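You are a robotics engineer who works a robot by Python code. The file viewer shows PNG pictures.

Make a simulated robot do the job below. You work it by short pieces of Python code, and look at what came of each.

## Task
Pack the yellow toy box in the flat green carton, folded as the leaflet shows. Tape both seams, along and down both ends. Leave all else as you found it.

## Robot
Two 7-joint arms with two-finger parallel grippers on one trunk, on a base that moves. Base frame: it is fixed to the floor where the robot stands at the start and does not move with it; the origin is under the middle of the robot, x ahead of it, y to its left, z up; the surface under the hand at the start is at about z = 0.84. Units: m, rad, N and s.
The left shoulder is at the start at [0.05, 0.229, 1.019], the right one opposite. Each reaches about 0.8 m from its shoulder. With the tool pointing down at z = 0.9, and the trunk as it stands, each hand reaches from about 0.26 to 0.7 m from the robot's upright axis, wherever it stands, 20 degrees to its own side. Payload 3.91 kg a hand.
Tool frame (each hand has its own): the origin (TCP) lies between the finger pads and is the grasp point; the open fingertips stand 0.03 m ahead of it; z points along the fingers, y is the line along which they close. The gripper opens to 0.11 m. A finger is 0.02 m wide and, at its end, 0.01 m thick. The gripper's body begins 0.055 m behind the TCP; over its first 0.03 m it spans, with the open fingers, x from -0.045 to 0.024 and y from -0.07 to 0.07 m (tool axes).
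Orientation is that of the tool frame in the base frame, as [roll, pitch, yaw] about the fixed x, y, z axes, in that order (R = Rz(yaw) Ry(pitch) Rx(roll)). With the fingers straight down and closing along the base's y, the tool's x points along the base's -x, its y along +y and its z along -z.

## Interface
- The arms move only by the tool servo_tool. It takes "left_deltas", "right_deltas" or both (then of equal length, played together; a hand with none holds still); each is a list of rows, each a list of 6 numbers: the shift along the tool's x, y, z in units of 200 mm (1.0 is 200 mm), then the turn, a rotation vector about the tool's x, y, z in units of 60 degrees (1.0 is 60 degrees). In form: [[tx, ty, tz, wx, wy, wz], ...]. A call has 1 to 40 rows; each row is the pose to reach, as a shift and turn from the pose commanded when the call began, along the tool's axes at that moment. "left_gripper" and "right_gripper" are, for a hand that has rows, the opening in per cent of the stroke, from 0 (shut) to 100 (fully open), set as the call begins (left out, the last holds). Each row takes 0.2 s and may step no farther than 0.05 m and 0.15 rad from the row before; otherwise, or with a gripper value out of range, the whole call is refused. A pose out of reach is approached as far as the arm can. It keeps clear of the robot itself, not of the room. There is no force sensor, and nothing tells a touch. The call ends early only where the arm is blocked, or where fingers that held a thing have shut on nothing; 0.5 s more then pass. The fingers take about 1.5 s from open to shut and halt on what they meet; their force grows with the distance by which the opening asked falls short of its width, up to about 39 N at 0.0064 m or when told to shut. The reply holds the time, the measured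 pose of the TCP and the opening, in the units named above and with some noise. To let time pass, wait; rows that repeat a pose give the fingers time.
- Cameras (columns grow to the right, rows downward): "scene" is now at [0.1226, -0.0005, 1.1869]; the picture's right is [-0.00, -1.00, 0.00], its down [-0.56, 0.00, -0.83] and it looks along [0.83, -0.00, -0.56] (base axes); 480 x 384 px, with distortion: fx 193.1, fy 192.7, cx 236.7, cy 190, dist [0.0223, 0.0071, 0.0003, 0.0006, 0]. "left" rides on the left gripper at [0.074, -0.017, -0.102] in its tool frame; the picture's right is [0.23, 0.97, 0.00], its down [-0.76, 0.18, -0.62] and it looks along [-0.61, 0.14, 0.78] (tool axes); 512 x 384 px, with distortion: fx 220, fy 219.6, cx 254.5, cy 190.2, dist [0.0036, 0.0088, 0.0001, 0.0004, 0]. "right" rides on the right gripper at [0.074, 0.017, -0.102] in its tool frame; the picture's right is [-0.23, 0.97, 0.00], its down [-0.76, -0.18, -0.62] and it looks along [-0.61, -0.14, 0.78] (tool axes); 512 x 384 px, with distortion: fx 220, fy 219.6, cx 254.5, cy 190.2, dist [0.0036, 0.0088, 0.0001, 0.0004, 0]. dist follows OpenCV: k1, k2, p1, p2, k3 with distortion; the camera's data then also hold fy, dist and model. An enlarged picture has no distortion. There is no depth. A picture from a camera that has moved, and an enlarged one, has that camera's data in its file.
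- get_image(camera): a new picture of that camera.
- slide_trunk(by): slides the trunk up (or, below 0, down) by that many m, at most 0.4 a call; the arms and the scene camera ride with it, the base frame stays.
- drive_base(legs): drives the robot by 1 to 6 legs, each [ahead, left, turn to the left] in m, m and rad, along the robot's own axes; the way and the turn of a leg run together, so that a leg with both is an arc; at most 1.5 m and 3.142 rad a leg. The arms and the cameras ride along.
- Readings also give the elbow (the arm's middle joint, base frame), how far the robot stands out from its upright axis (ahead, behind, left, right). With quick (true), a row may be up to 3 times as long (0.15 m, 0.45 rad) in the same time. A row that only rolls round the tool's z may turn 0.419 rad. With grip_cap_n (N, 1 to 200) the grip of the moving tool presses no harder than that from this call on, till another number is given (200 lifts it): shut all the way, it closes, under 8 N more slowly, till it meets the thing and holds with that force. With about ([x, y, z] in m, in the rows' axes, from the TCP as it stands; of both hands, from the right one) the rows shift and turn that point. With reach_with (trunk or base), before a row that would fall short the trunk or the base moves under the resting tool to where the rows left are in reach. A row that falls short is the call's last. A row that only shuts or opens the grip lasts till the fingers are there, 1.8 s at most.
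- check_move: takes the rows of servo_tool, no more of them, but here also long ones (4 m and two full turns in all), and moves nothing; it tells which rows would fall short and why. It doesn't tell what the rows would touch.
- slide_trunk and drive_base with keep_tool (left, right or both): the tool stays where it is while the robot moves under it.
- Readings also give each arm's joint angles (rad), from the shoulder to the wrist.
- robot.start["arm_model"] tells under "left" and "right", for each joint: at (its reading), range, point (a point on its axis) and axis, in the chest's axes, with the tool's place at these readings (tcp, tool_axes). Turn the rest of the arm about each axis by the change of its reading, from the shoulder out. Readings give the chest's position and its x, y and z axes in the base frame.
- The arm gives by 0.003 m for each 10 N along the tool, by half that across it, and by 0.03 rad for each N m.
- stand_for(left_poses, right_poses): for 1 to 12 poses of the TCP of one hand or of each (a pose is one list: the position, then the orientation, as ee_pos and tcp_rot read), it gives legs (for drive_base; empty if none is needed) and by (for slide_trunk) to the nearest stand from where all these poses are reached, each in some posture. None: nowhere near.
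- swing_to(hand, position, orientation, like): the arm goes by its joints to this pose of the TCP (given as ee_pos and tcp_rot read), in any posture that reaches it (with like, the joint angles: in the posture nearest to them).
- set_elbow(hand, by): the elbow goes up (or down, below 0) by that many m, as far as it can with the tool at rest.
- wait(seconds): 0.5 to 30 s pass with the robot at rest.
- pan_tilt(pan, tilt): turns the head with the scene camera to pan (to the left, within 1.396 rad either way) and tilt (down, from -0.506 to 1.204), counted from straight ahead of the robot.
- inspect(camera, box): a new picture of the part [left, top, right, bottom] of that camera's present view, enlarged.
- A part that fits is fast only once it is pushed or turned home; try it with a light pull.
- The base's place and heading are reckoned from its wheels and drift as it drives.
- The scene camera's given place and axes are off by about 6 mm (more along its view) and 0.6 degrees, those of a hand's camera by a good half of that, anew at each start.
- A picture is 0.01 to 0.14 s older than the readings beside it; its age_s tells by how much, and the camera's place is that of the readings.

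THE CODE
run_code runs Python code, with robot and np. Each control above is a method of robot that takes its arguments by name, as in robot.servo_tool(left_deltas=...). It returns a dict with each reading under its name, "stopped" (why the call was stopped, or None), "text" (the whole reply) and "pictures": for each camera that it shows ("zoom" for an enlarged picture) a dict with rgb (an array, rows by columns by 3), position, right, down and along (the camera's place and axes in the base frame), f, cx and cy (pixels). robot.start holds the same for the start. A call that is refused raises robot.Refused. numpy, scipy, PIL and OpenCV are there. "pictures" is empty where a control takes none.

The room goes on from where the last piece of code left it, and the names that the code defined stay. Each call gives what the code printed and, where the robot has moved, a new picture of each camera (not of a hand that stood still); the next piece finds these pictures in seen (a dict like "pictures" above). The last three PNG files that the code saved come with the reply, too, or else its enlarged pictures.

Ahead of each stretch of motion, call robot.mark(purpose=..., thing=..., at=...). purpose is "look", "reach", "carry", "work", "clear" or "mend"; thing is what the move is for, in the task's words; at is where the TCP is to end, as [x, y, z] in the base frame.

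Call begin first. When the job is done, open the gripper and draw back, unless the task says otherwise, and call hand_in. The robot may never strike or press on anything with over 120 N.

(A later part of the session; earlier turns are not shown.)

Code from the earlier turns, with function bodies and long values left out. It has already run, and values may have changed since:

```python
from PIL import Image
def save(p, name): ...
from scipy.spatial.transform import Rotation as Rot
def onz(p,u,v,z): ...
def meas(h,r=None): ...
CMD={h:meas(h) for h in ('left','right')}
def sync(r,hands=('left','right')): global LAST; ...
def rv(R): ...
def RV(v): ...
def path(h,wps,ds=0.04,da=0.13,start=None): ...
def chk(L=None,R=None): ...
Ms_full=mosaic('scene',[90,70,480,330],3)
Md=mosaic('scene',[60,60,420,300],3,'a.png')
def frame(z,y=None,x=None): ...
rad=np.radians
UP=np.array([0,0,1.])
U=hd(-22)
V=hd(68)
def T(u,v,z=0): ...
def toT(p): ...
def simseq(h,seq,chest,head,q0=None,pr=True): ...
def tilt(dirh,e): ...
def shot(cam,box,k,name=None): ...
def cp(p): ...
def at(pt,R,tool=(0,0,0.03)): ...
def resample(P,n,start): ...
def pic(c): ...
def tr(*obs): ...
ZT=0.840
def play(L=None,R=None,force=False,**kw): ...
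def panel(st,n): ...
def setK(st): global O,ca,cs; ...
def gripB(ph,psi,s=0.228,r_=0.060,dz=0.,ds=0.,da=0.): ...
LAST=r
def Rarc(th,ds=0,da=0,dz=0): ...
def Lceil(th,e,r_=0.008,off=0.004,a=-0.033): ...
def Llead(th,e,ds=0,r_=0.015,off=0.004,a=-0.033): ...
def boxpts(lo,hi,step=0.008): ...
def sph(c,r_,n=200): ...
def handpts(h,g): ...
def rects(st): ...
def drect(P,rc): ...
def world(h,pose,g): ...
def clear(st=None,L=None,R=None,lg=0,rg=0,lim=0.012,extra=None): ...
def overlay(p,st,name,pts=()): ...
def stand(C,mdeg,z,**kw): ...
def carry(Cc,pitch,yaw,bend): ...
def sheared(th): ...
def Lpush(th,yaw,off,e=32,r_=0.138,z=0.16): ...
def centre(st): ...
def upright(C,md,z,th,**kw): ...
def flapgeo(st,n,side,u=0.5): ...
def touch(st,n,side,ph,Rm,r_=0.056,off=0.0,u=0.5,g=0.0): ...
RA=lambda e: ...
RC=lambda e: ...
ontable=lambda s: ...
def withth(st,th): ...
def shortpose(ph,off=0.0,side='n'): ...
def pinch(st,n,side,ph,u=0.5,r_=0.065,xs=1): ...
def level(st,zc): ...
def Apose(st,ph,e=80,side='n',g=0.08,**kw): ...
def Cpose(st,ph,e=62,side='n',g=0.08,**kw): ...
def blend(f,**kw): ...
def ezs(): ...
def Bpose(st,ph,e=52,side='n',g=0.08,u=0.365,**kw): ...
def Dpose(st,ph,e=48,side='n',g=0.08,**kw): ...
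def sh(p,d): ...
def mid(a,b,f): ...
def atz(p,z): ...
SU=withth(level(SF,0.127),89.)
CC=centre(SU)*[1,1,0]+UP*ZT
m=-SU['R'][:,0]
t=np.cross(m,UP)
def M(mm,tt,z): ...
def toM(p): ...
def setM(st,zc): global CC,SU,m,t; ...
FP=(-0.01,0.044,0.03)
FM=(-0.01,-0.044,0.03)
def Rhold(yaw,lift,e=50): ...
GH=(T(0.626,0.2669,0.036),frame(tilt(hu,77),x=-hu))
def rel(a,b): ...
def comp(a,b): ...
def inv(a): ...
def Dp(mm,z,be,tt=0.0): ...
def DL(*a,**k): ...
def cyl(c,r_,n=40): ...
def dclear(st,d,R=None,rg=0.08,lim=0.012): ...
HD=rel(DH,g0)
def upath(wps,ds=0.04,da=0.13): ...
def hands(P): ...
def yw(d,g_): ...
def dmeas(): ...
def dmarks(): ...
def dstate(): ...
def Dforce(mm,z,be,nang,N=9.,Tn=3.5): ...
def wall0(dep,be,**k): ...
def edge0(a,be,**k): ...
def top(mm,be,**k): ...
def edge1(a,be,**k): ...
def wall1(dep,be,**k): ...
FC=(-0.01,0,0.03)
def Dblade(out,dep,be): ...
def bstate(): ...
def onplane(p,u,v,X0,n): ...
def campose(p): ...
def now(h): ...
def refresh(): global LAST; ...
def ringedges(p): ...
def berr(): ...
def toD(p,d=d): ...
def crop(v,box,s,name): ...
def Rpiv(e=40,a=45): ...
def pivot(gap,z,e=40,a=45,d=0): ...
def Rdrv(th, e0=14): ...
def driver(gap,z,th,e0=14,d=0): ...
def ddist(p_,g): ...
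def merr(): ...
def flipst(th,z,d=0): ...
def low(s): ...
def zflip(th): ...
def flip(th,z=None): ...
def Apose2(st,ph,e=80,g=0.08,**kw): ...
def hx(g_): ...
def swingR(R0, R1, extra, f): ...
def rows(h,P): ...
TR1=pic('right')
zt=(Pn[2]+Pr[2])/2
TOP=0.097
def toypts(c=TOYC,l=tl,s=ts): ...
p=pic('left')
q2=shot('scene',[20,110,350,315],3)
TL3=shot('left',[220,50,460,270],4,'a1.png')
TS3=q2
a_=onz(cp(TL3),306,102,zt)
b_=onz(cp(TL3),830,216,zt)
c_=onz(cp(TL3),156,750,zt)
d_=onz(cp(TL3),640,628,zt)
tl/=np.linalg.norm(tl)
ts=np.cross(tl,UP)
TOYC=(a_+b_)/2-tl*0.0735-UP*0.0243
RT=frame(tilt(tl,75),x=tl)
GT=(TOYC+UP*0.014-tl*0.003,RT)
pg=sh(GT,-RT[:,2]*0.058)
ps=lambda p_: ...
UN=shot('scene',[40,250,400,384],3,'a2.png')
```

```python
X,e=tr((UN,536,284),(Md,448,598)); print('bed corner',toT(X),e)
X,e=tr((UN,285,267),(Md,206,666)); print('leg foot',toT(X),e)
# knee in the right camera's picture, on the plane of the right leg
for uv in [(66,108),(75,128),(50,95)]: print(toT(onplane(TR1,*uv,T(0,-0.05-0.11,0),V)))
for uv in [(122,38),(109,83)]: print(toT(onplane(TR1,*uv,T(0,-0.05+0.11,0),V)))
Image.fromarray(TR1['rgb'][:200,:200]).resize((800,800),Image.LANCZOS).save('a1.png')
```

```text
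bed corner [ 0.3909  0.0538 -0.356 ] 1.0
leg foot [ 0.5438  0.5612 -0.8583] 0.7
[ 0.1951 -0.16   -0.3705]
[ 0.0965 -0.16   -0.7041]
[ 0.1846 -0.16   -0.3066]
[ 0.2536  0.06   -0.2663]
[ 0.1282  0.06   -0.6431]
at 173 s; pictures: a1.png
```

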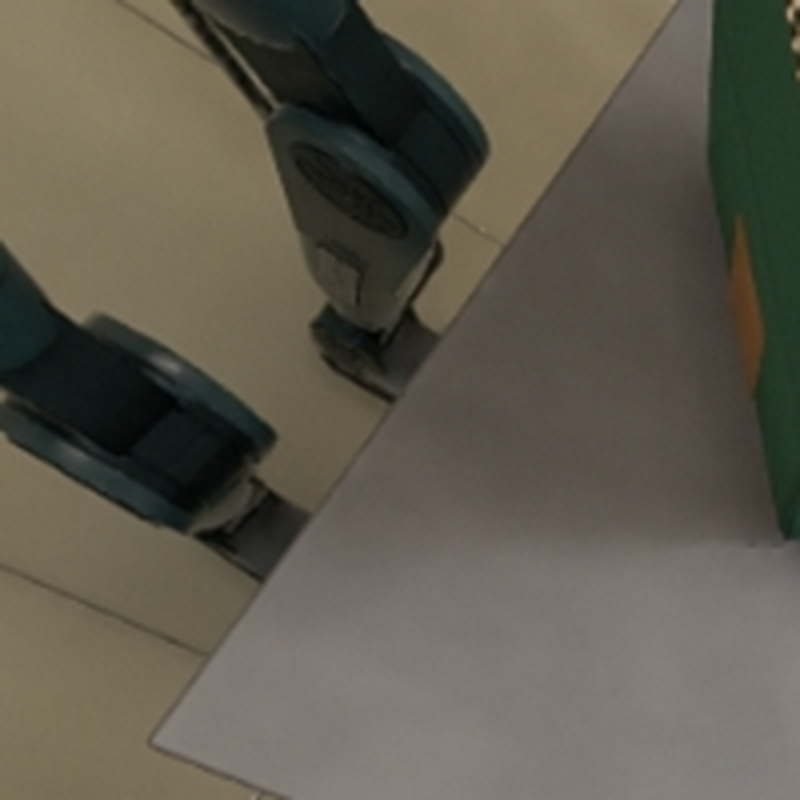

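```python
ch3=np.array(LAST['chest position'])+V*0.10+U*0.003; hd3=-0.417-rad(9)
RI=frame(tilt(m,75),x=m)
q=simseq('left',[('pg',)+pg,('toy',)+GT,('up',T(0.70,0.36,0.22),RT),('over',CC+UP*0.235,RI),('in',CC+UP*0.044,RI),('over',CC+UP*0.22,RI),('A0',)+Apose2(SU,0,e=88),('A90',)+Apose2(SU,90),('D0',)+Dpose(SU,0),('D90',)+Dpose(SU,90),('GH',)+GH,
  ('d1',)+comp(yw(Dp(0,0.125,12,-0.14),-25),HD),('d2',)+comp(yw(Dp(-0.11,0.128,-15,-0.06),-22),HD),('d3',)+comp(yw(Dp(-0.152,0.103,-32,-0.012),-10),HD),('w0',)+DL(-0.14,0.045,-40),('e0',)+DL(-0.12,0.11,-40),('t1',)+DL(-0.063,0.11,-16),('t2',)+DL(0.102,0.11,45),('w1',)+DL(0.125,0.09,58),('w2',)+DL(0.125,0.04,58),('cut',)+DL(0.125,0.04,28)],ch3,hd3)
q=simseq('right',[('C0',)+Cpose(SU,0),('C90',)+Cpose(SU,90),('hold',)+at(M(0,0.028,TOP-0.006),frame(tilt(-t,74),x=UP)),('B0',)+Bpose(SU,0,e=68,u=0.41),('B90',)+Bpose(SU,90,u=0.41),('h1',)+at(M(0,0.03,TOP-0.007),Rhold(32,6)),('h2',)+at(M(0.035,0.063,TOP-0.007),Rhold(8,0,52),FC)],ch3,hd3)
print(FP,FM,FC)
```

```text
left pg           q [ 1.37  0.7  -1.31  0.88  1.11 -1.62 -1.39] err 0.000/0.000 margin 0.39/0.39 elbow [0.46 0.44 0.28] wrist [0.75 0.36 0.28]
left toy          q [ 1.28  0.67 -1.3   0.77  1.09 -1.5  -1.44] err 0.000/0.000 margin 0.51/0.51 elbow [0.46 0.44 0.26] wrist [0.75 0.38 0.22]
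left up           q [ 1.8   0.8  -1.7   1.25  1.47 -1.77 -1.13] err 0.000/0.000 margin 0.23/0.23 elbow [0.44 0.47 0.37] wrist [0.69 0.31 0.4 ]
left over         q [ 1.87  0.01 -1.7   1.23  1.66 -1.68 -1.11] err 0.000/0.000 margin 0.33/0.25 elbow [0.47 0.24 0.41] wrist [ 0.54 -0.05  0.42]
left in           q [ 1.42  0.01 -1.68  1.22  1.23 -1.55 -1.05] err 0.000/0.000 margin 0.42/0.37 elbow [0.48 0.24 0.28] wrist [ 0.54 -0.05  0.23]
left over         q [ 1.84  0.02 -1.69  1.25  1.63 -1.67 -1.09] err 0.000/0.000 margin 0.34/0.34 elbow [0.47 0.24 0.4 ] wrist [ 0.54 -0.05  0.4 ]
left A0           q [ 1.62  0.17 -1.51  0.9   1.6  -1.65 -1.56] err 0.000/0.000 margin 0.35/0.35 elbow [0.49 0.28 0.34] wrist [0.69 0.06 0.37]
left A90          q [ 1.49  0.17 -1.46  1.03  1.62 -1.58 -1.43] err 0.000/0.000 margin 0.42/0.39 elbow [0.49 0.28 0.3 ] wrist [0.66 0.03 0.31]
left D0           q [ 1.21  0.74 -1.24  2.27  0.93 -1.25  0.76] err 0.000/0.000 margin 0.24/0.24 elbow [0.44 0.46 0.25] wrist [0.44 0.16 0.31]
left D90          q [ 1.12  0.56 -1.27  2.01  0.8  -1.18  0.68] err 0.000/0.000 margin 0.50/0.37 elbow [0.45 0.41 0.21] wrist [0.48 0.11 0.27]
left GH           q [ 1.09  0.94 -1.27  1.77  1.1  -1.39  0.93] err 0.000/0.000 margin 0.61/0.49 elbow [0.4  0.51 0.24] wrist [0.58 0.27 0.22]
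left d1           q [ 0.78  1.1  -0.92  2.33  0.9   0.06  0.6 ] err 0.000/0.000 margin 0.19/0.15 elbow [0.35 0.55 0.23] wrist [0.45 0.27 0.27]
left d2           q [ 0.53  0.33 -0.98  2.41  0.2  -0.56  0.22] err 0.000/0.000 margin 0.10/0.08 elbow [0.35 0.36 0.07] wrist [0.34 0.12 0.25]
left d3           q [ 0.41  0.   -1.26  2.12 -0.47 -0.63  0.17] err 0.000/0.000 margin 0.39/0.17 elbow [0.3  0.27 0.04] wrist [0.27 0.01 0.2 ]
left w0           q [ 0.27 -0.06 -1.29  1.85 -0.95 -0.55  0.36] err 0.000/0.000 margin 0.34/0.34 elbow [0.26 0.25 0.03] wrist [ 0.26 -0.03  0.13]
left e0           q [ 0.5  -0.05 -1.32  2.   -0.68 -0.76  0.26] err 0.000/0.000 margin 0.35/0.35 elbow [0.32 0.25 0.06] wrist [ 0.28 -0.02  0.2 ]
left t1           q [ 0.59  0.14 -1.07  2.13 -0.42 -0.72  0.58] err 0.000/0.000 margin 0.38/0.38 elbow [0.36 0.3  0.07] wrist [0.36 0.05 0.24]
left t2           q [ 0.73  0.58 -0.63  1.66  0.62 -0.21  1.04] err 0.000/0.000 margin 0.85/0.39 elbow [0.4  0.43 0.14] wrist [0.61 0.24 0.23]
left w1           q [ 0.84  0.67 -0.84  1.45  0.92  0.    1.09] err 0.000/0.000 margin 1.07/0.95 elbow [0.41 0.45 0.17] wrist [0.64 0.27 0.19]
left w2           q [ 0.82  0.66 -0.94  1.36  0.9   0.15  1.12] err 0.000/0.000 margin 1.06/1.06 elbow [0.4  0.45 0.16] wrist [0.64 0.27 0.14]
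left cut          q [ 0.64  0.57 -0.68  1.64  0.63 -0.04  0.68] err 0.000/0.000 margin 0.87/0.87 elbow [0.38 0.43 0.12] wrist [0.59 0.23 0.18]
right C0           q [ 1.43  0.94 -1.36  2.2  -1.78  1.25  0.43] err 0.000/0.000 margin 0.31/0.31 elbow [ 0.24 -0.41  0.3 ] wrist [ 0.4  -0.16  0.34]
right C90          q [ 1.39  0.73 -1.47  1.99 -1.91  1.16  0.45] err 0.000/0.000 margin 0.52/0.41 elbow [ 0.29 -0.37  0.28] wrist [ 0.46 -0.12  0.29]
right hold         q [ 1.56  0.25 -1.64  1.07 -1.26  1.51 -1.61] err 0.000/0.000 margin 0.49/0.49 elbow [ 0.38 -0.25  0.32] wrist [ 0.64 -0.09  0.3 ]
right B0           q [ 1.62 -0.09 -1.58  0.16 -1.23  1.82 -2.11] err 0.000/0.000 margin 0.13/0.13 elbow [ 0.4  -0.15  0.34] wrist [ 0.7  -0.15  0.35]
right B90          q [ 1.48  0.02 -1.54  0.44 -1.03  1.77 -1.96] err 0.000/0.000 margin 0.23/0.21 elbow [ 0.4  -0.19  0.3 ] wrist [ 0.7  -0.14  0.27]
right h1           q [ 1.39  0.42 -1.47  1.08 -1.03  1.38 -1.26] err 0.000/0.000 margin 0.63/0.38 elbow [ 0.35 -0.3   0.28] wrist [ 0.63 -0.19  0.26]
right h2           q [ 1.46  0.01 -1.45  0.33 -1.09  1.74 -1.92] err 0.011/0.011 margin 0.26/0.26 elbow [ 0.4  -0.18  0.29] wrist [ 0.7  -0.16  0.27]
(-0.01, 0.044, 0.03) (-0.01, -0.044, 0.03) (-0.01, 0, 0.03)
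at 173 s; pictures: none, as the robot has not moved
```

```python
robot.mark(purpose='reach',thing='yellow toy box',at=list(map(float,GT[0])))
def drive(legs):
    E={h:rel(meas(h),CMD[h]) for h in ('left','right')}
    r=robot.drive_base(legs=legs); sync(r); print(r['stopped'],r['time'],r['robot x, y, heading'],r['chest position'])
    for h in E: CMD[h]=comp(meas(h),E[h])
drive([[-0.008,0.10,-0.157]])
print(toT(meas('left')[0]),toM(meas('right')[0]))
p=pic('left'); overlay(p,None,'a1.png',toypts(TOYC,tl,ts)); print(chk(path('left',[pg,GT])))
```

```text
None 175.1 [0.1188, 0.0555, -0.573] [0.1178, 0.0529, 1.1657]
[0.7534 0.4473 0.0947] [-0.0898  0.1384  0.1936]
every row is in reach
at 175 s; pictures: scene, right, left, a1.png
```

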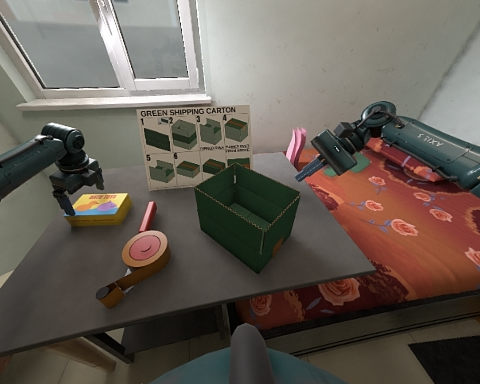

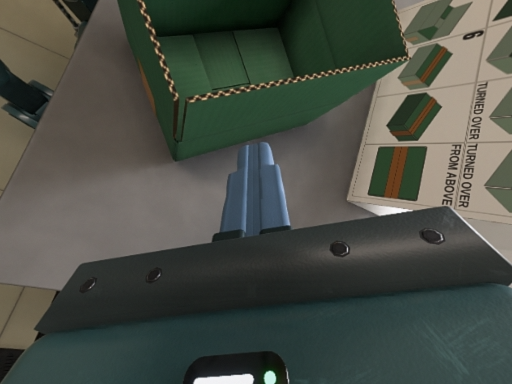

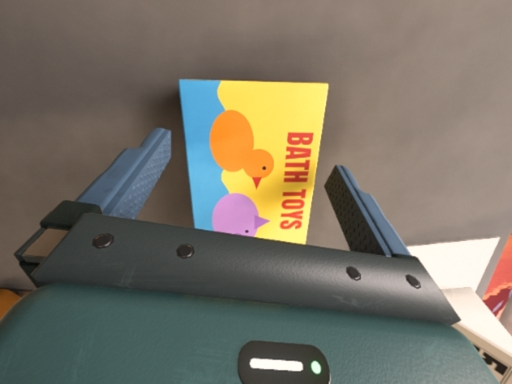

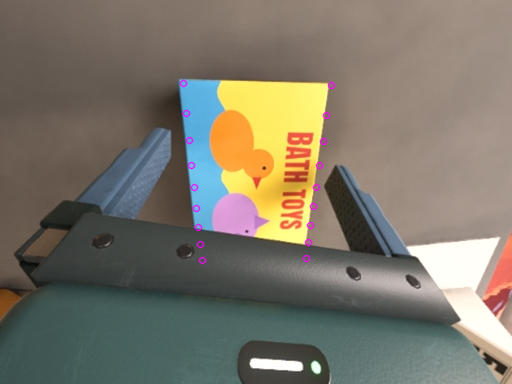

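```python
a_=onz(cp(p),179.5,79.5,zt); b_=onz(cp(p),328,83,zt); c_=onz(cp(p),194,228,zt); d_=onz(cp(p),306,243,zt)
print([toT(x).round(4) for x in (a_,b_,c_,d_)], np.linalg.norm(a_-b_))
tl=(a_-c_)/np.linalg.norm(a_-c_)+(b_-d_)/np.linalg.norm(b_-d_); tl/=np.linalg.norm(tl); ts=np.cross(tl,UP); print(np.degrees(np.arctan2(tl[1],tl[0]))+22)
TOYC=(a_+b_)/2-tl*0.074-UP*0.0243; RT=frame(tilt(tl,75),x=tl); GT=(TOYC+UP*0.014-tl*0.003,RT); pg=sh(GT,-RT[:,2]*0.056); print(toT(TOYC))
LB=np.array([-0.0028,0.0007,0.001])
play(L=path('left',[sh(pg,LB),sh(GT,LB-RT[:,2]*0.035)+(0.008,)],ds=0.02,da=0.08))
print('err along y',(meas('left')[0]-GT[0])@RT[:,1],LAST['left_joint angles'])
p=pic('left'); overlay(p,None,'a1.png',toypts(TOYC,tl,ts))
```

```text
[array([0.7174, 0.5119, 0.0486]), array([0.8138, 0.4966, 0.0486]), array([0.6979, 0.3993, 0.0486]), array([0.7938, 0.3653, 0.0486])] 0.09756695859751327
80.74060739339117
[0.7537 0.4312 0.0243]
left t 176.7 pos [0.8547 0.1069 0.912 ] err mm [ 3.4 -1.  -1.1] rot err [-0.005  0.003  0.002] open 0.11
err along y 0.0006550768906766675 [1.274, 0.693, -1.168, 0.859, 1.009, -1.616, -1.426]
at 177 s; pictures: scene, left, a1.png
```

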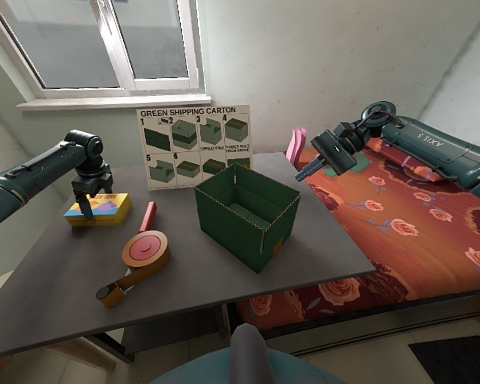

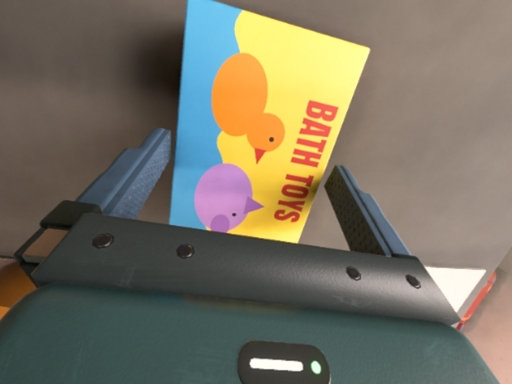

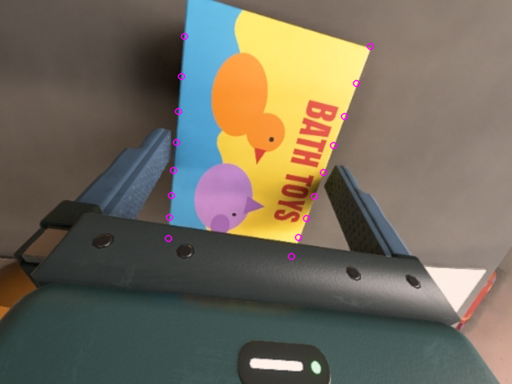

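```python
play(L=path('left',[sh(GT,LB)],ds=0.015))
play(L=[CMD['left']],lg=0,grip_cap_n=25)
TOYP=(TOYC,np.stack([tl,-ts,UP],1)); TH=rel(meas('left'),TOYP)
assert 0.09<LAST['left_opening']<0.102
robot.mark(purpose='carry',thing='yellow toy box',at=list(map(float,CC+UP*0.045)))
u1=sh(CMD['left'],UP*0.05-U*0.005); u2=(T(0.66,0.30,0.235),mid(u1,(u1[0],RI),0.5)[1])
play(L=path('left',[u1+(0.025,),(T(0.725,0.40,0.17),mid(u1,u2,0.3)[1]),u2]))
print(LAST['left_joint angles'])
```

```text
left t 177.9 pos [0.8581 0.1131 0.8766] err mm [ 2.1 -2.5 -2.7] rot err [-0.005  0.003  0.002] open 0.11
left t 179.0 pos [0.8579 0.114  0.8776] err mm [ 1.9 -1.6 -1.7] rot err [-0.005  0.003  0.002] open 0.0976
left t 181.5 pos [0.7286 0.0265 1.0751] err mm [ 4.3 -4.4  0.1] rot err [-0.006  0.005  0.001] open 0.0973
[1.637, 0.81, -1.377, 1.513, 1.353, -1.899, -1.276]
at 181 s; pictures: scene, left
```

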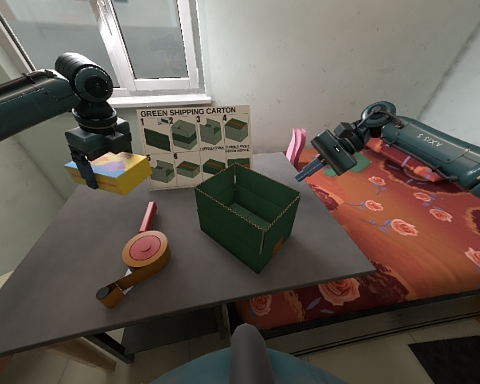

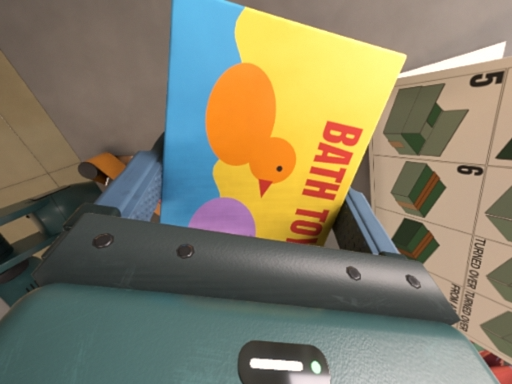

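```python
drive([[0.008,-0.10,0.157]])
print(toT(meas('left')[0]),toM(meas('right')[0]))
LB=np.array([-0.003,0.002,0.001])
ov=(CC+UP*0.232-m*0.003+LB,RI)
play(L=path('left',[ov]))
def toynow(): 
    c,R=comp(meas('left'),TH); return [c+R@np.array([0.074*i,0.049*j,0.024*k]) for i in (-1,1) for j in (-1,1) for k in (-1,1)]
TS4=shot('scene',[150,100,350,315],4); overlay(TS4,SU,'a2.png',toynow()); TR4=pic('right'); overlay(TR4,SU,'a3.png',toynow()); overlay(pic('left'),SU,'a1.png',toynow())
print(toM(comp(meas('left'),TH)[0]),LAST['left_joint angles'])
```

```text
None 183.1 [0.0808, -0.0369, -0.414] [0.078, -0.0369, 1.1661]
[0.6225 0.2881 0.2345] [-0.0699  0.1727  0.194 ]
left t 185.3 pos [ 0.5322 -0.2405  1.0764] err mm [ 7.5 -1.3  3.4] rot err [-0.013  0.003  0.002] open 0.0973
[0.0058 0.001  0.2231] [1.775, 0.119, -1.541, 1.384, 1.518, -1.745, -1.206]
at 185 s; pictures: scene, right, left, a2.png, a3.png, a1.png
```

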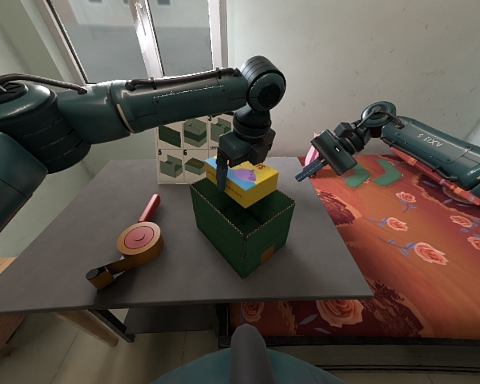

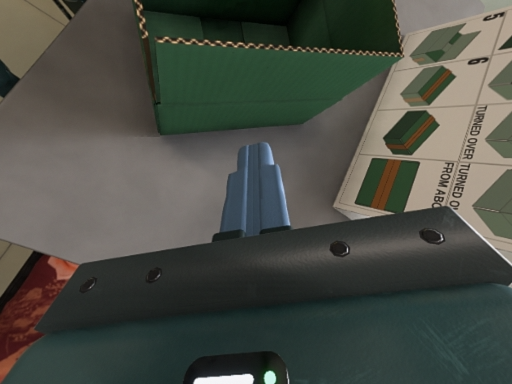

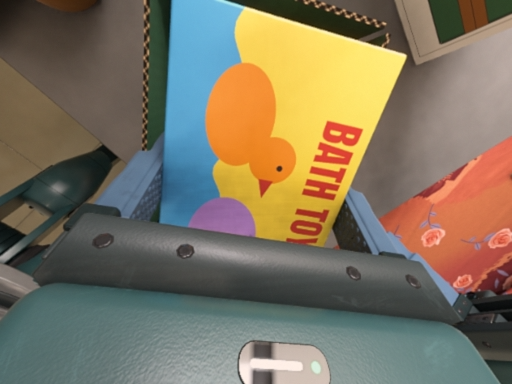

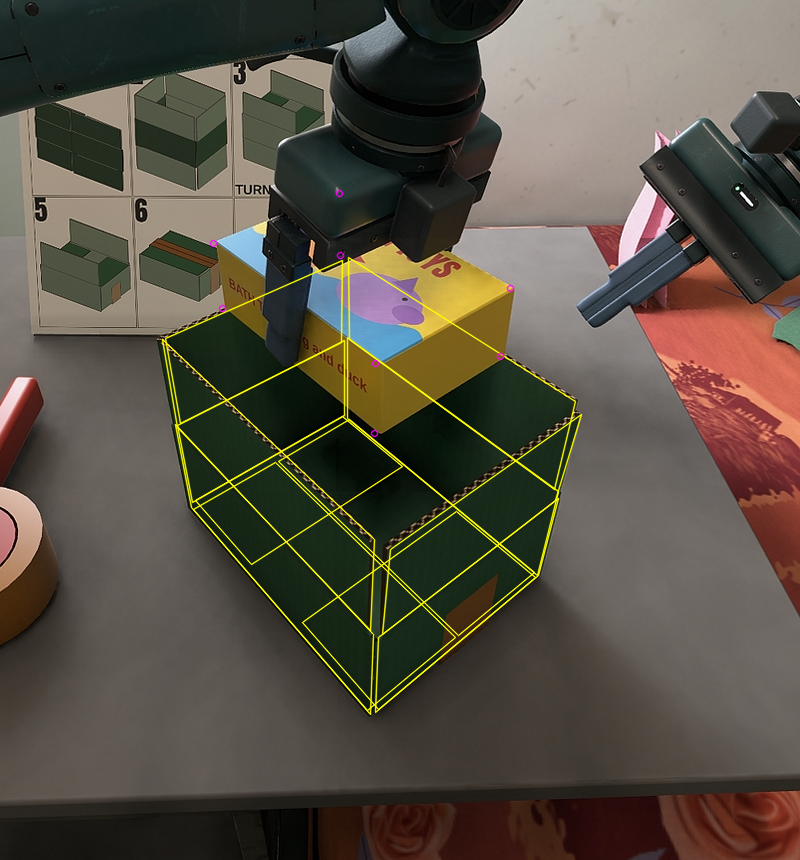

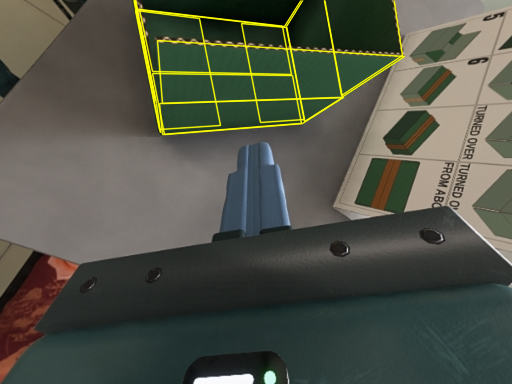

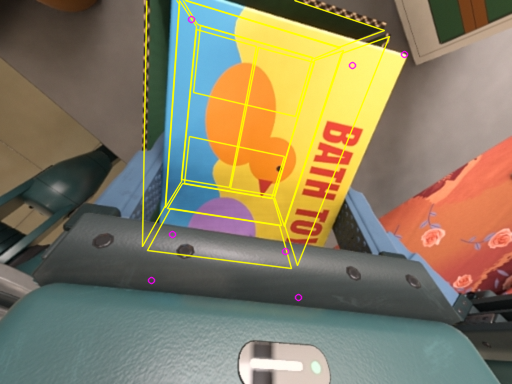

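```python
c0_=CMD['left']
dn=sh(c0_,-UP*0.189-m*0.004)
print(clear(SU,sh(meas('left'),-UP*0.189-m*0.004),None,lg=0.11,lim=0.02))
play(L=path('left',[sh(dn,UP*0.012)+(0.028,),dn+(0.006,)]))
c,R=comp(meas('left'),TH); print(toM(c),np.degrees(R[2,:2]),LAST['left_joint angles']); merr()
overlay(pic('left'),SU,'a1.png',toynow()); TS4=shot('scene',[150,100,350,315],4); overlay(TS4,SU,'a2.png')
```

```text
[('ltip', 'table', 15), ('ltip', 'B', 15), ('ltip', 'Bf', 13), ('ltip', 'D', 16), ('ltip', 'Df', 12), ('lshank', 'B', 9), ('lshank', 'Bn', 10), ('lshank', 'D', 10), ('lshank', 'Dn', 10), ('lbody', 'B', 14), ('lbody', 'Bn', 13), ('lbody', 'D', 14), ('lbody', 'Dn', 12)]
left t 187.4 pos [ 0.5263 -0.2444  0.8868] err mm [ 5.5 -4.1  2.8] rot err [-0.009  0.002  0.001] open 0.0973
[-0.0009  0.0031  0.0335] [ 0.0588 -0.5089] [1.463, 0.096, -1.738, 1.384, 1.26, -1.48, -1.114]
left M err mm [4.2 5.4 2.8] rot [-0.008 -0.005  0.001]
right M err mm [0.5 0.9 0.5] rot [-0.001 -0.007 -0.012]
at 187 s; pictures: scene, left, a1.png, a2.png
```

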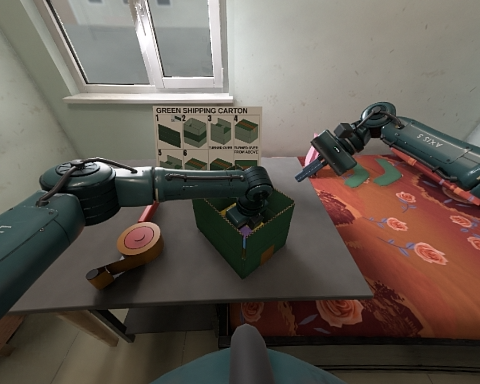

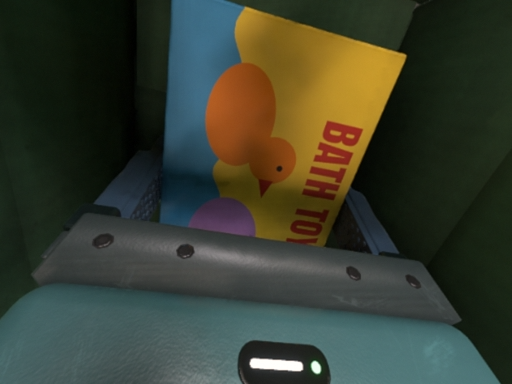

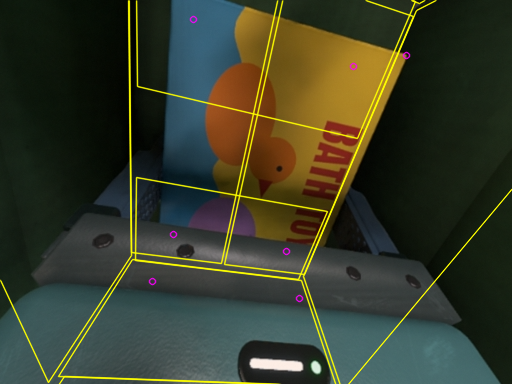

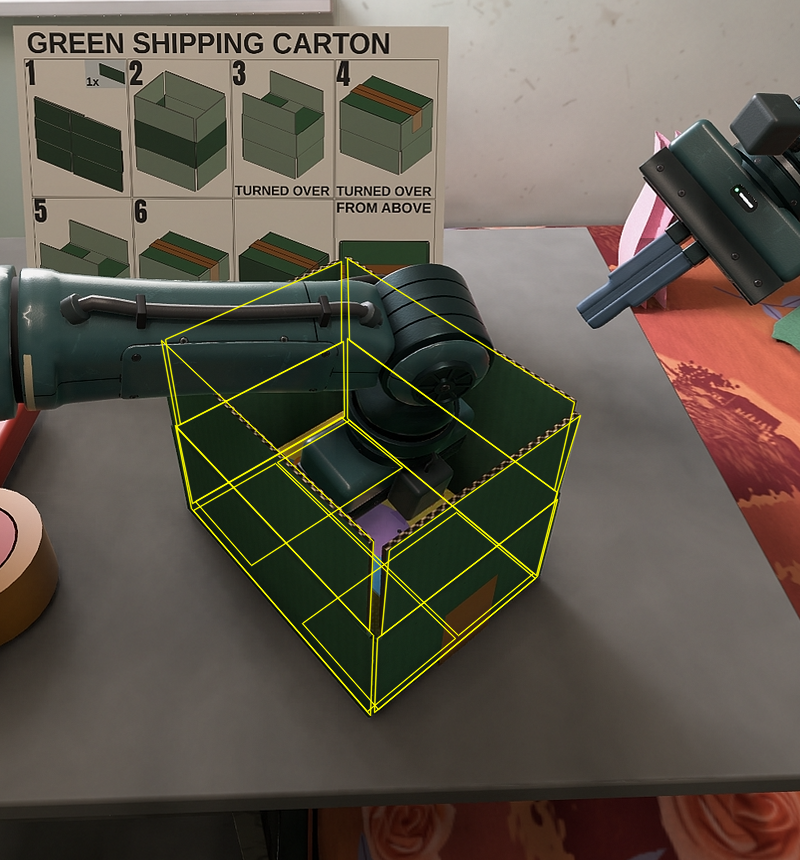

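```python
play(L=[sh(CMD['left'],-UP*0.0025-t*0.002)])
robot.mark(purpose='clear',thing='yellow toy box',at=list(map(float,CC+UP*0.225)))
play(L=[CMD['left']],lg=100,grip_cap_n=200)
c0_=CMD['left']; up1=sh(c0_,UP*0.178+m*0.006)
Lp=path('left',[sh(c0_,UP*0.05)+(0.025,),up1])
rC0=Cpose(SU,-1,r_=0.062,off=0.012)
rw1=(M(-0.165,0.11,0.20),mid(CMD['right'],rC0,0.5)[1])
Rp=path('right',[rw1,rC0])
for p_ in Rp: print(toM(p_[0]).round(3),clear(SU,up1,p_,lg=0.11,rg=0.08,lim=0.015))
n1=len(Lp); print(n1,len(Rp))
play(L=Lp,R=Rp[:n1],rg=73); merr()
```

```text
left t 187.9 pos [ 0.5255 -0.2429  0.8865] err mm [ 5.2 -4.5  5. ] rot err [-0.009  0.002  0.001] open 0.0973
left t 188.5 pos [ 0.5262 -0.2438  0.8848] err mm [ 5.9 -5.4  3.3] rot err [-0.007  0.006  0.004] open 0.1099
[-0.084  0.163  0.194] []
[-0.098  0.154  0.195] []
[-0.111  0.146  0.196] []
[-0.125  0.137  0.197] []
[-0.138  0.128  0.198] []
[-0.152  0.119  0.199] []
[-0.165  0.11   0.2  ] []
[-0.163  0.094  0.197] []
[-0.16   0.079  0.194] []
[-0.158  0.063  0.191] [('rtip', 'Bn', 13), ('rtip', 'Cn', 13)]
[-0.156  0.047  0.188] [('rtip', 'Bn', 9), ('rtip', 'Cn', 4)]
[-0.153  0.031  0.184] [('rtip', 'Bn', 12), ('rtip', 'Cn', 4)]
[-0.151  0.016  0.181] [('rtip', 'Cn', 7)]
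[-0.149  0.     0.178] [('rtip', 'Cn', 11)]
6 14
left t 190.2 pos [ 0.5325 -0.2423  1.0602] err mm [ 6.4 -5.6  0.7] rot err [-0.011  0.007  0.001] open 0.1099
right t 190.2 pos [ 0.4175 -0.3959  1.0412] err mm [ 0.5 -0.   2.2] rot err [-0.005  0.001 -0.011] open 0.08
left M err mm [4.7 7.1 0.7] rot [-0.008 -0.01   0.001]
right M err mm [0.5 0.2 2.2] rot [-0.005 -0.002 -0.011]
at 190 s; pictures: scene, right, left
```

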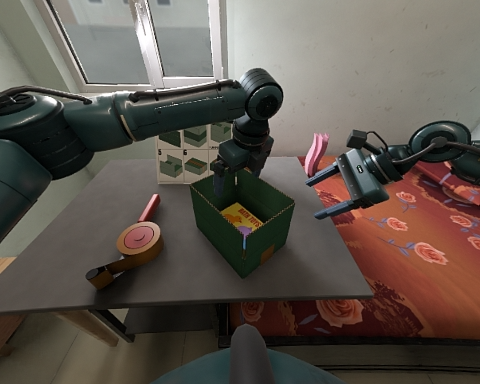

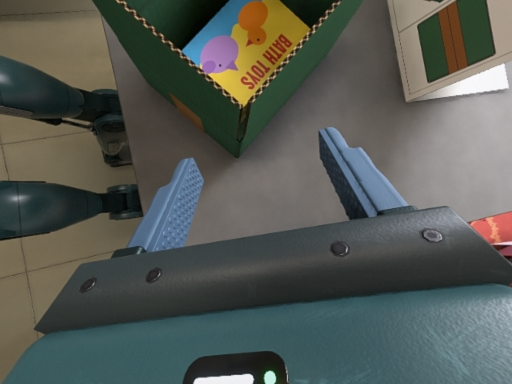

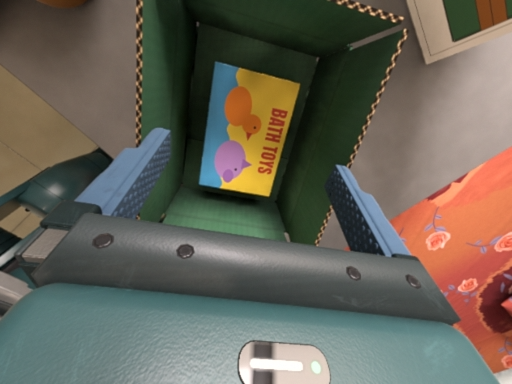

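```python
def avgnow(h,n=4):
    Q=[now(h) for _ in range(n)]; R0=Q[0][1]
    return (np.mean([x[0] for x in Q],0),R0@RV(np.mean([rv(R0.T@x[1]) for x in Q],0)))
CMD['left']=avgnow('left')
TL5=pic('left'); TR5=pic('right'); TS5=shot('scene',[150,130,350,315],4,'a3.png')
overlay(TS5,SU,'a2.png')
overlay(TL5,SU,'b.png'); overlay(TR5,SU,'c.png')
Image.fromarray(np.vstack([np.array(Image.open('b.png').resize((1024,768),Image.LANCZOS))[:520],np.array(Image.open('c.png').resize((1024,768),Image.LANCZOS))[:380]])).save('a1.png')
overlay(TS5,SU,'a2.png'); save(TS5,'a3.png')
```

```text
at 190 s; pictures: a1.png, a2.png, a3.png
```

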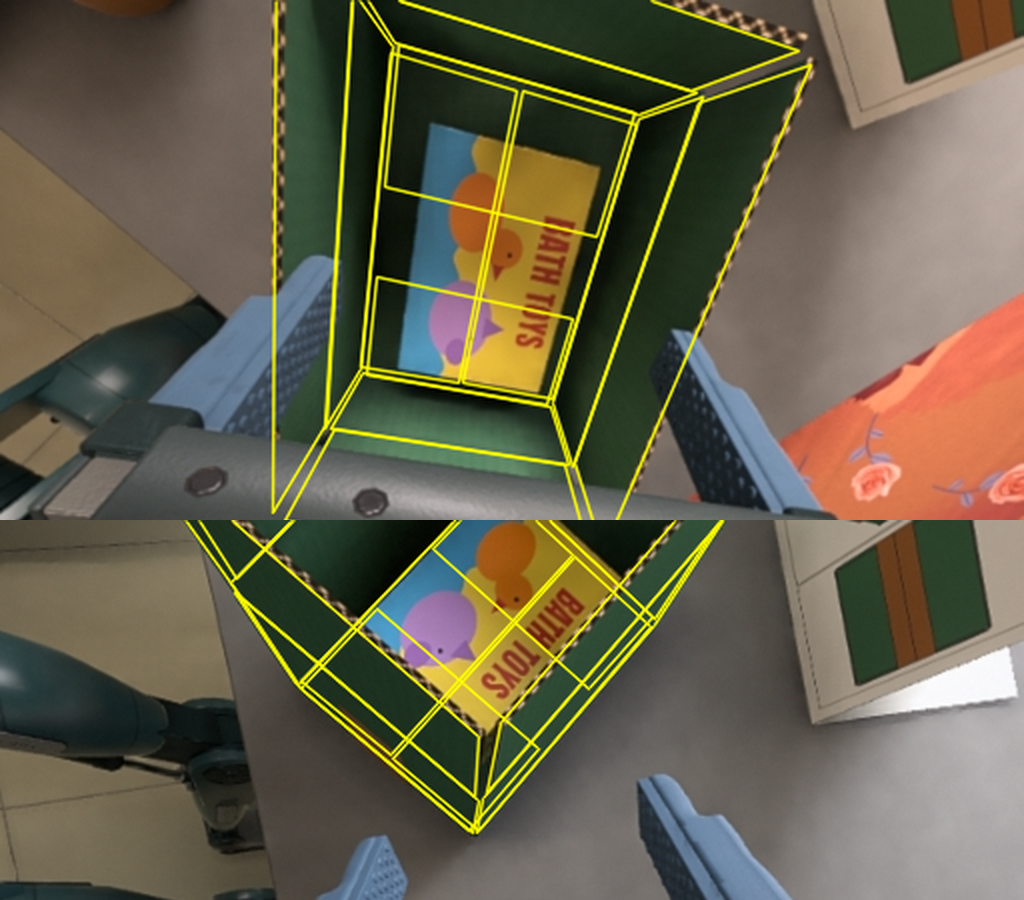

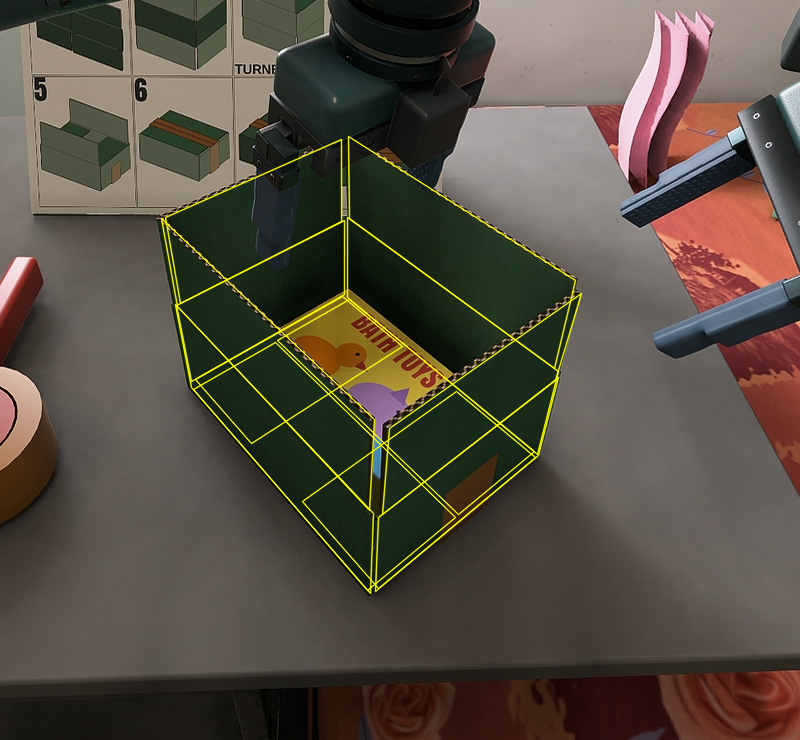

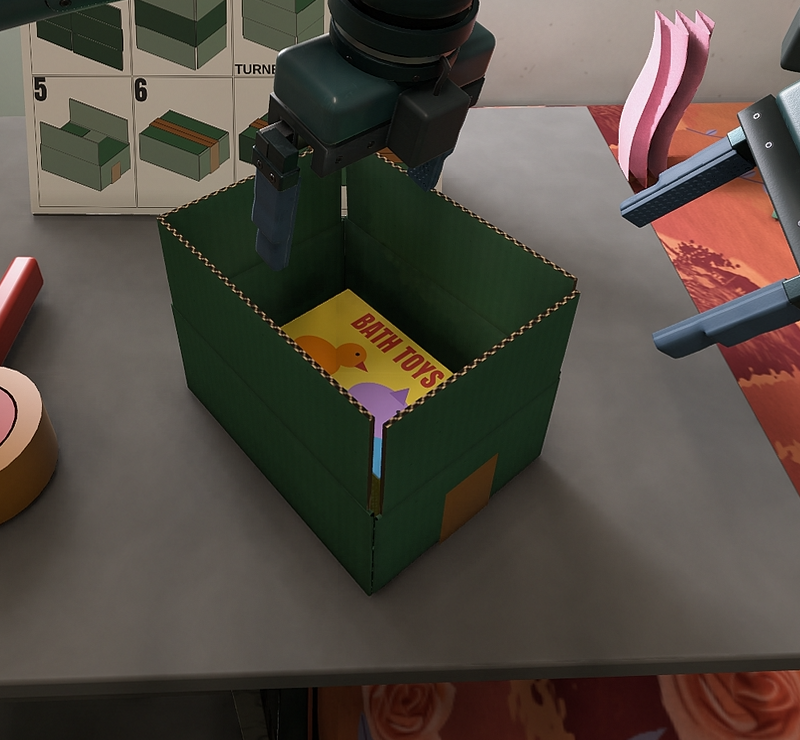

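```python
TL6=shot('left',[120,0,430,230],3,'a1.png')
ZR=shot('right',[200,60,290,130],6,'a2.png')
ZS=shot('scene',[205,200,290,270],6,'a3.png')
```

```text
at 190 s; pictures: a1.png, a2.png, a3.png
```

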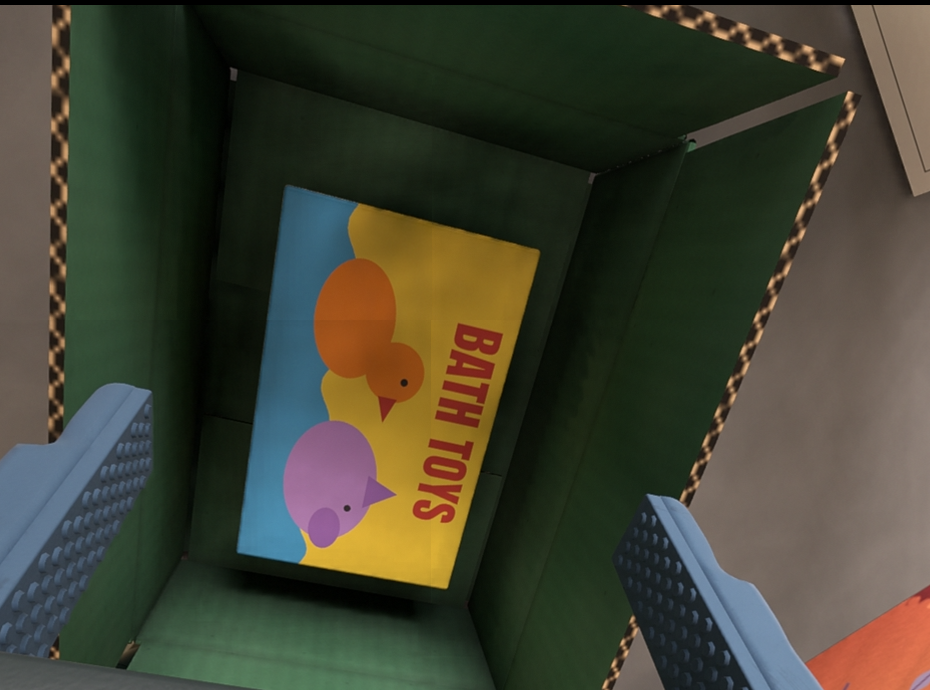

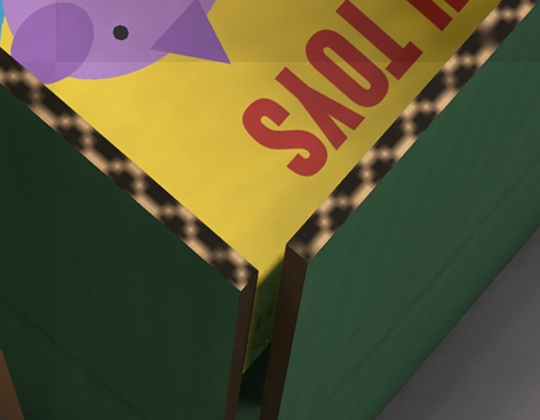

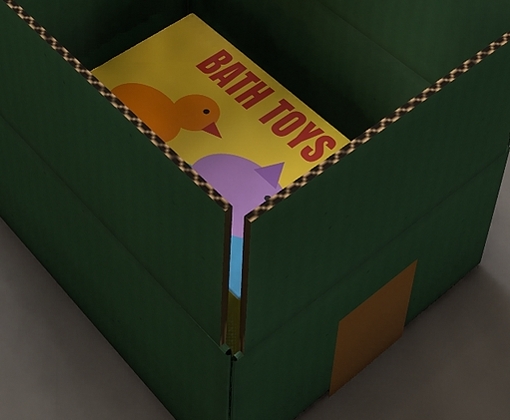

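```python
zl,zs=ZT+0.1735,ZT+0.1702
for nm,p_,uv,z_ in [('A corner in',TL6,(838,76),zs),('B corner in',TL6,(848,92),zl),('B mid in',TL6,(680,499),zl),('D in',TL6,(71,8),zl),('D mid in',TL6,(64,420),zl),
   ('C corner in',ZR,(258,271),zs),('B corner in',ZR,(286,243),zl),('C corner in',ZS,(244,215),zs),('D corner in',ZS,(232,204),zl)]:
    print(nm,toM(onz(cp(p_),*uv,z_)).round(4))
```

```text
A corner in [0.1113 0.0772 0.1702]
B corner in [0.1081 0.0789 0.1735]
B mid in [0.0154 0.0795 0.1735]
D in [ 0.0837 -0.0781  0.1735]
D mid in [ 0.0033 -0.078   0.1735]
C corner in [-0.1103  0.0776  0.1702]
B corner in [-0.1068  0.0786  0.1735]
C corner in [-0.1092 -0.077   0.1702]
D corner in [-0.1051 -0.0788  0.1735]
at 190 s; pictures: none, as the robot has not moved
```

```python
lA0=Apose2(SU,0,e=88,r_=0.062,off=0.008); rC0=Cpose(SU,0,r_=0.062,off=0.008)
l_up=(lA0[0]+UP*0.035+m*0.004,lA0[1])
Lp=path('left',[(M(0.10,0,0.222),mid(CMD['left'],lA0,0.8)[1]),l_up,lA0+(0.02,)],ds=0.03)
Rp=path('right',[(M(-0.175,0.055,0.19),mid(CMD['right'],rC0,0.6)[1]),rC0])
n=max(len(Lp),len(Rp)); Lp=resample(Lp,n,CMD['left']); Rp=resample(Rp,n,CMD['right'])
for a,b in zip(Lp,Rp): print(clear(SU,a,b,lg=0.09,rg=0.08))
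def shortf(ph):
    r_=np.interp(ph,[0,108],[0.062,0.046]); e=np.interp(ph,[0,60,108],[88,80,78])
    return Apose2(SU,ph,e=e,r_=r_),Cpose(SU,ph,r_=r_)
for ph in (20,50,80,108): print(ph,[c for c in clear(dict(SU,An=ph,Cn=ph),*shortf(ph),lg=0.08,rg=0.08,lim=0.015)])
robot.mark(purpose='reach',thing='short top flaps of the green carton',at=list(map(float,lA0[0])))
F=[shortf(ph) for ph in (0,6,12)]
play(L=Lp+[f[0] for f in F],R=Rp+[f[1] for f in F],lg=73); merr()
TS5=shot('scene',[150,130,350,315],4); overlay(TS5,dict(SU,An=12,Cn=12),'a2.png')
```

```text
[]
[]
[]
[]
[]
[]
[('ltip', 'An', 12), ('rtip', 'Cn', 10)]
[('ltip', 'An', 9), ('lshank', 'An', 11), ('rtip', 'Cn', 6)]
20 [('ltip', 'An', 0), ('lshank', 'An', 10), ('rtip', 'Cn', 0)]
50 [('ltip', 'An', 0), ('rtip', 'Cn', 0)]
80 [('ltip', 'An', 0), ('lbody', 'Bn', 13), ('lbody', 'Dn', 14), ('rtip', 'Cn', 0), ('rbody', 'Bn', 13), ('rbody', 'Dn', 13)]
108 [('ltip', 'An', 0), ('lbody', 'Bn', 12), ('lbody', 'Dn', 13), ('rtip', 'Cn', 0), ('rbody', 'Bn', 12), ('rbody', 'Dn', 13)]
left t 192.8 pos [ 0.6379 -0.2094  1.0232] err mm [-0.8  0.6  1.8] rot err [ 0.006 -0.007 -0.004] open 0.0799
right t 192.8 pos [ 0.4138 -0.2721  1.0166] err mm [ 0.4  1.3 -0.9] rot err [-0.008  0.008 -0.005] open 0.08
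left M err mm [-0.6 -0.7  1.8] rot [ 0.004  0.008 -0.004]
right M err mm [ 0.8 -1.1 -0.9] rot [-0.006 -0.01  -0.005]
at 193 s; pictures: scene, right, left, a2.png
```

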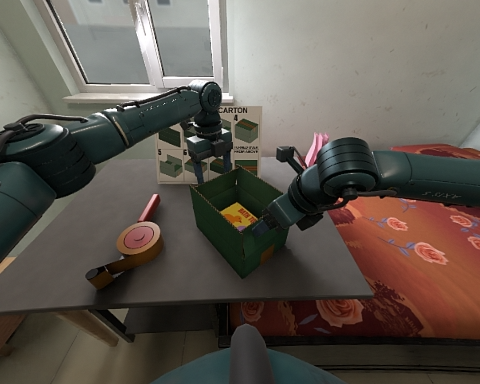

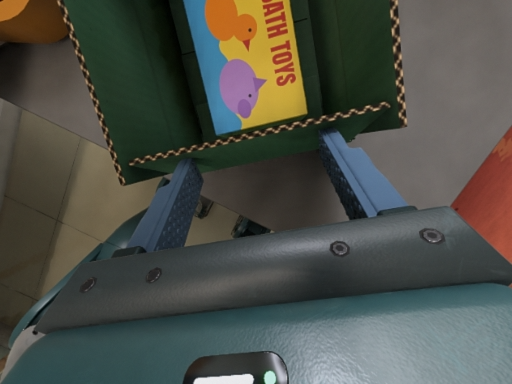

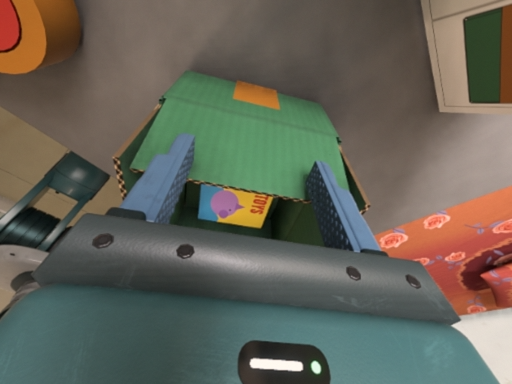

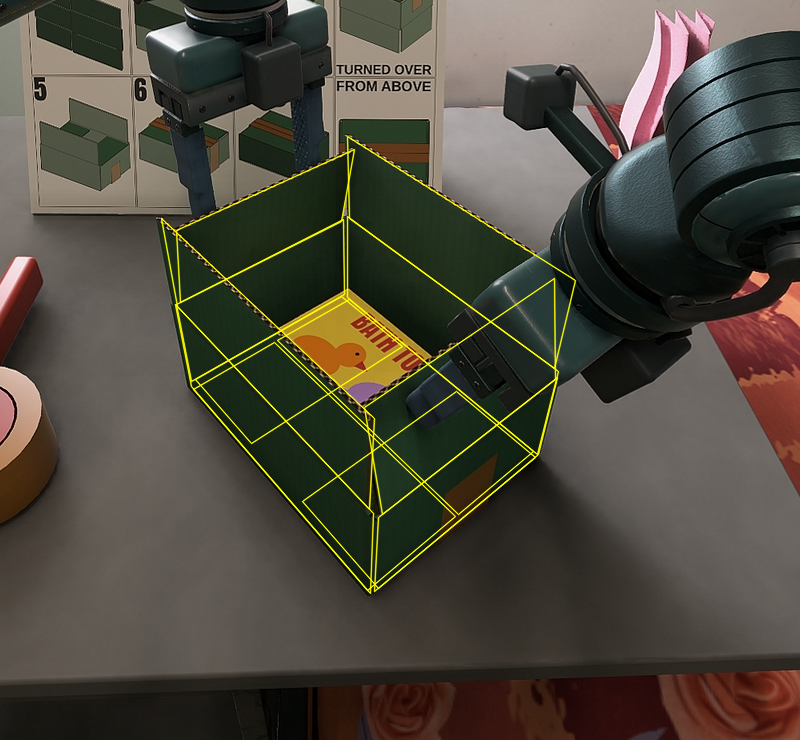

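```python
F=[shortf(ph) for ph in np.arange(24,109,12)]
robot.mark(purpose='work',thing='short top flaps of the green carton',at=list(map(float,F[-1][0][0])))
play(L=[f[0] for f in F],R=[f[1] for f in F]); merr()
TS5=shot('scene',[150,130,350,315],4); overlay(TS5,dict(SU,An=108,Cn=108),'a2.png'); overlay(pic('left'),dict(SU,An=108,Cn=108),'a1.png'); overlay(pic('right'),dict(SU,An=108,Cn=108),'a3.png')
print(LAST['left_joint angles'],LAST['right_joint angles'])
```

```text
left t 195.0 pos [ 0.5972 -0.2202  0.9552] err mm [-2.9  0.6  3.5] rot err [ 0.002 -0.    -0.004] open 0.0799
right t 195.0 pos [ 0.4586 -0.2605  0.953 ] err mm [3.7 1.2 2.1] rot err [-0.003 -0.002 -0.011] open 0.08
left M err mm [-2.7 -1.4  3.5] rot [ 0.002  0.    -0.004]
right M err mm [ 3.9 -0.1  2.1] rot [-0.003  0.001 -0.011]
[1.484, 0.192, -1.487, 1.0, 1.672, -1.599, -1.653] [1.396, 0.651, -1.532, 2.077, -2.07, 1.227, 0.805]
at 195 s; pictures: scene, right, left, a2.png, a1.png, a3.png
```

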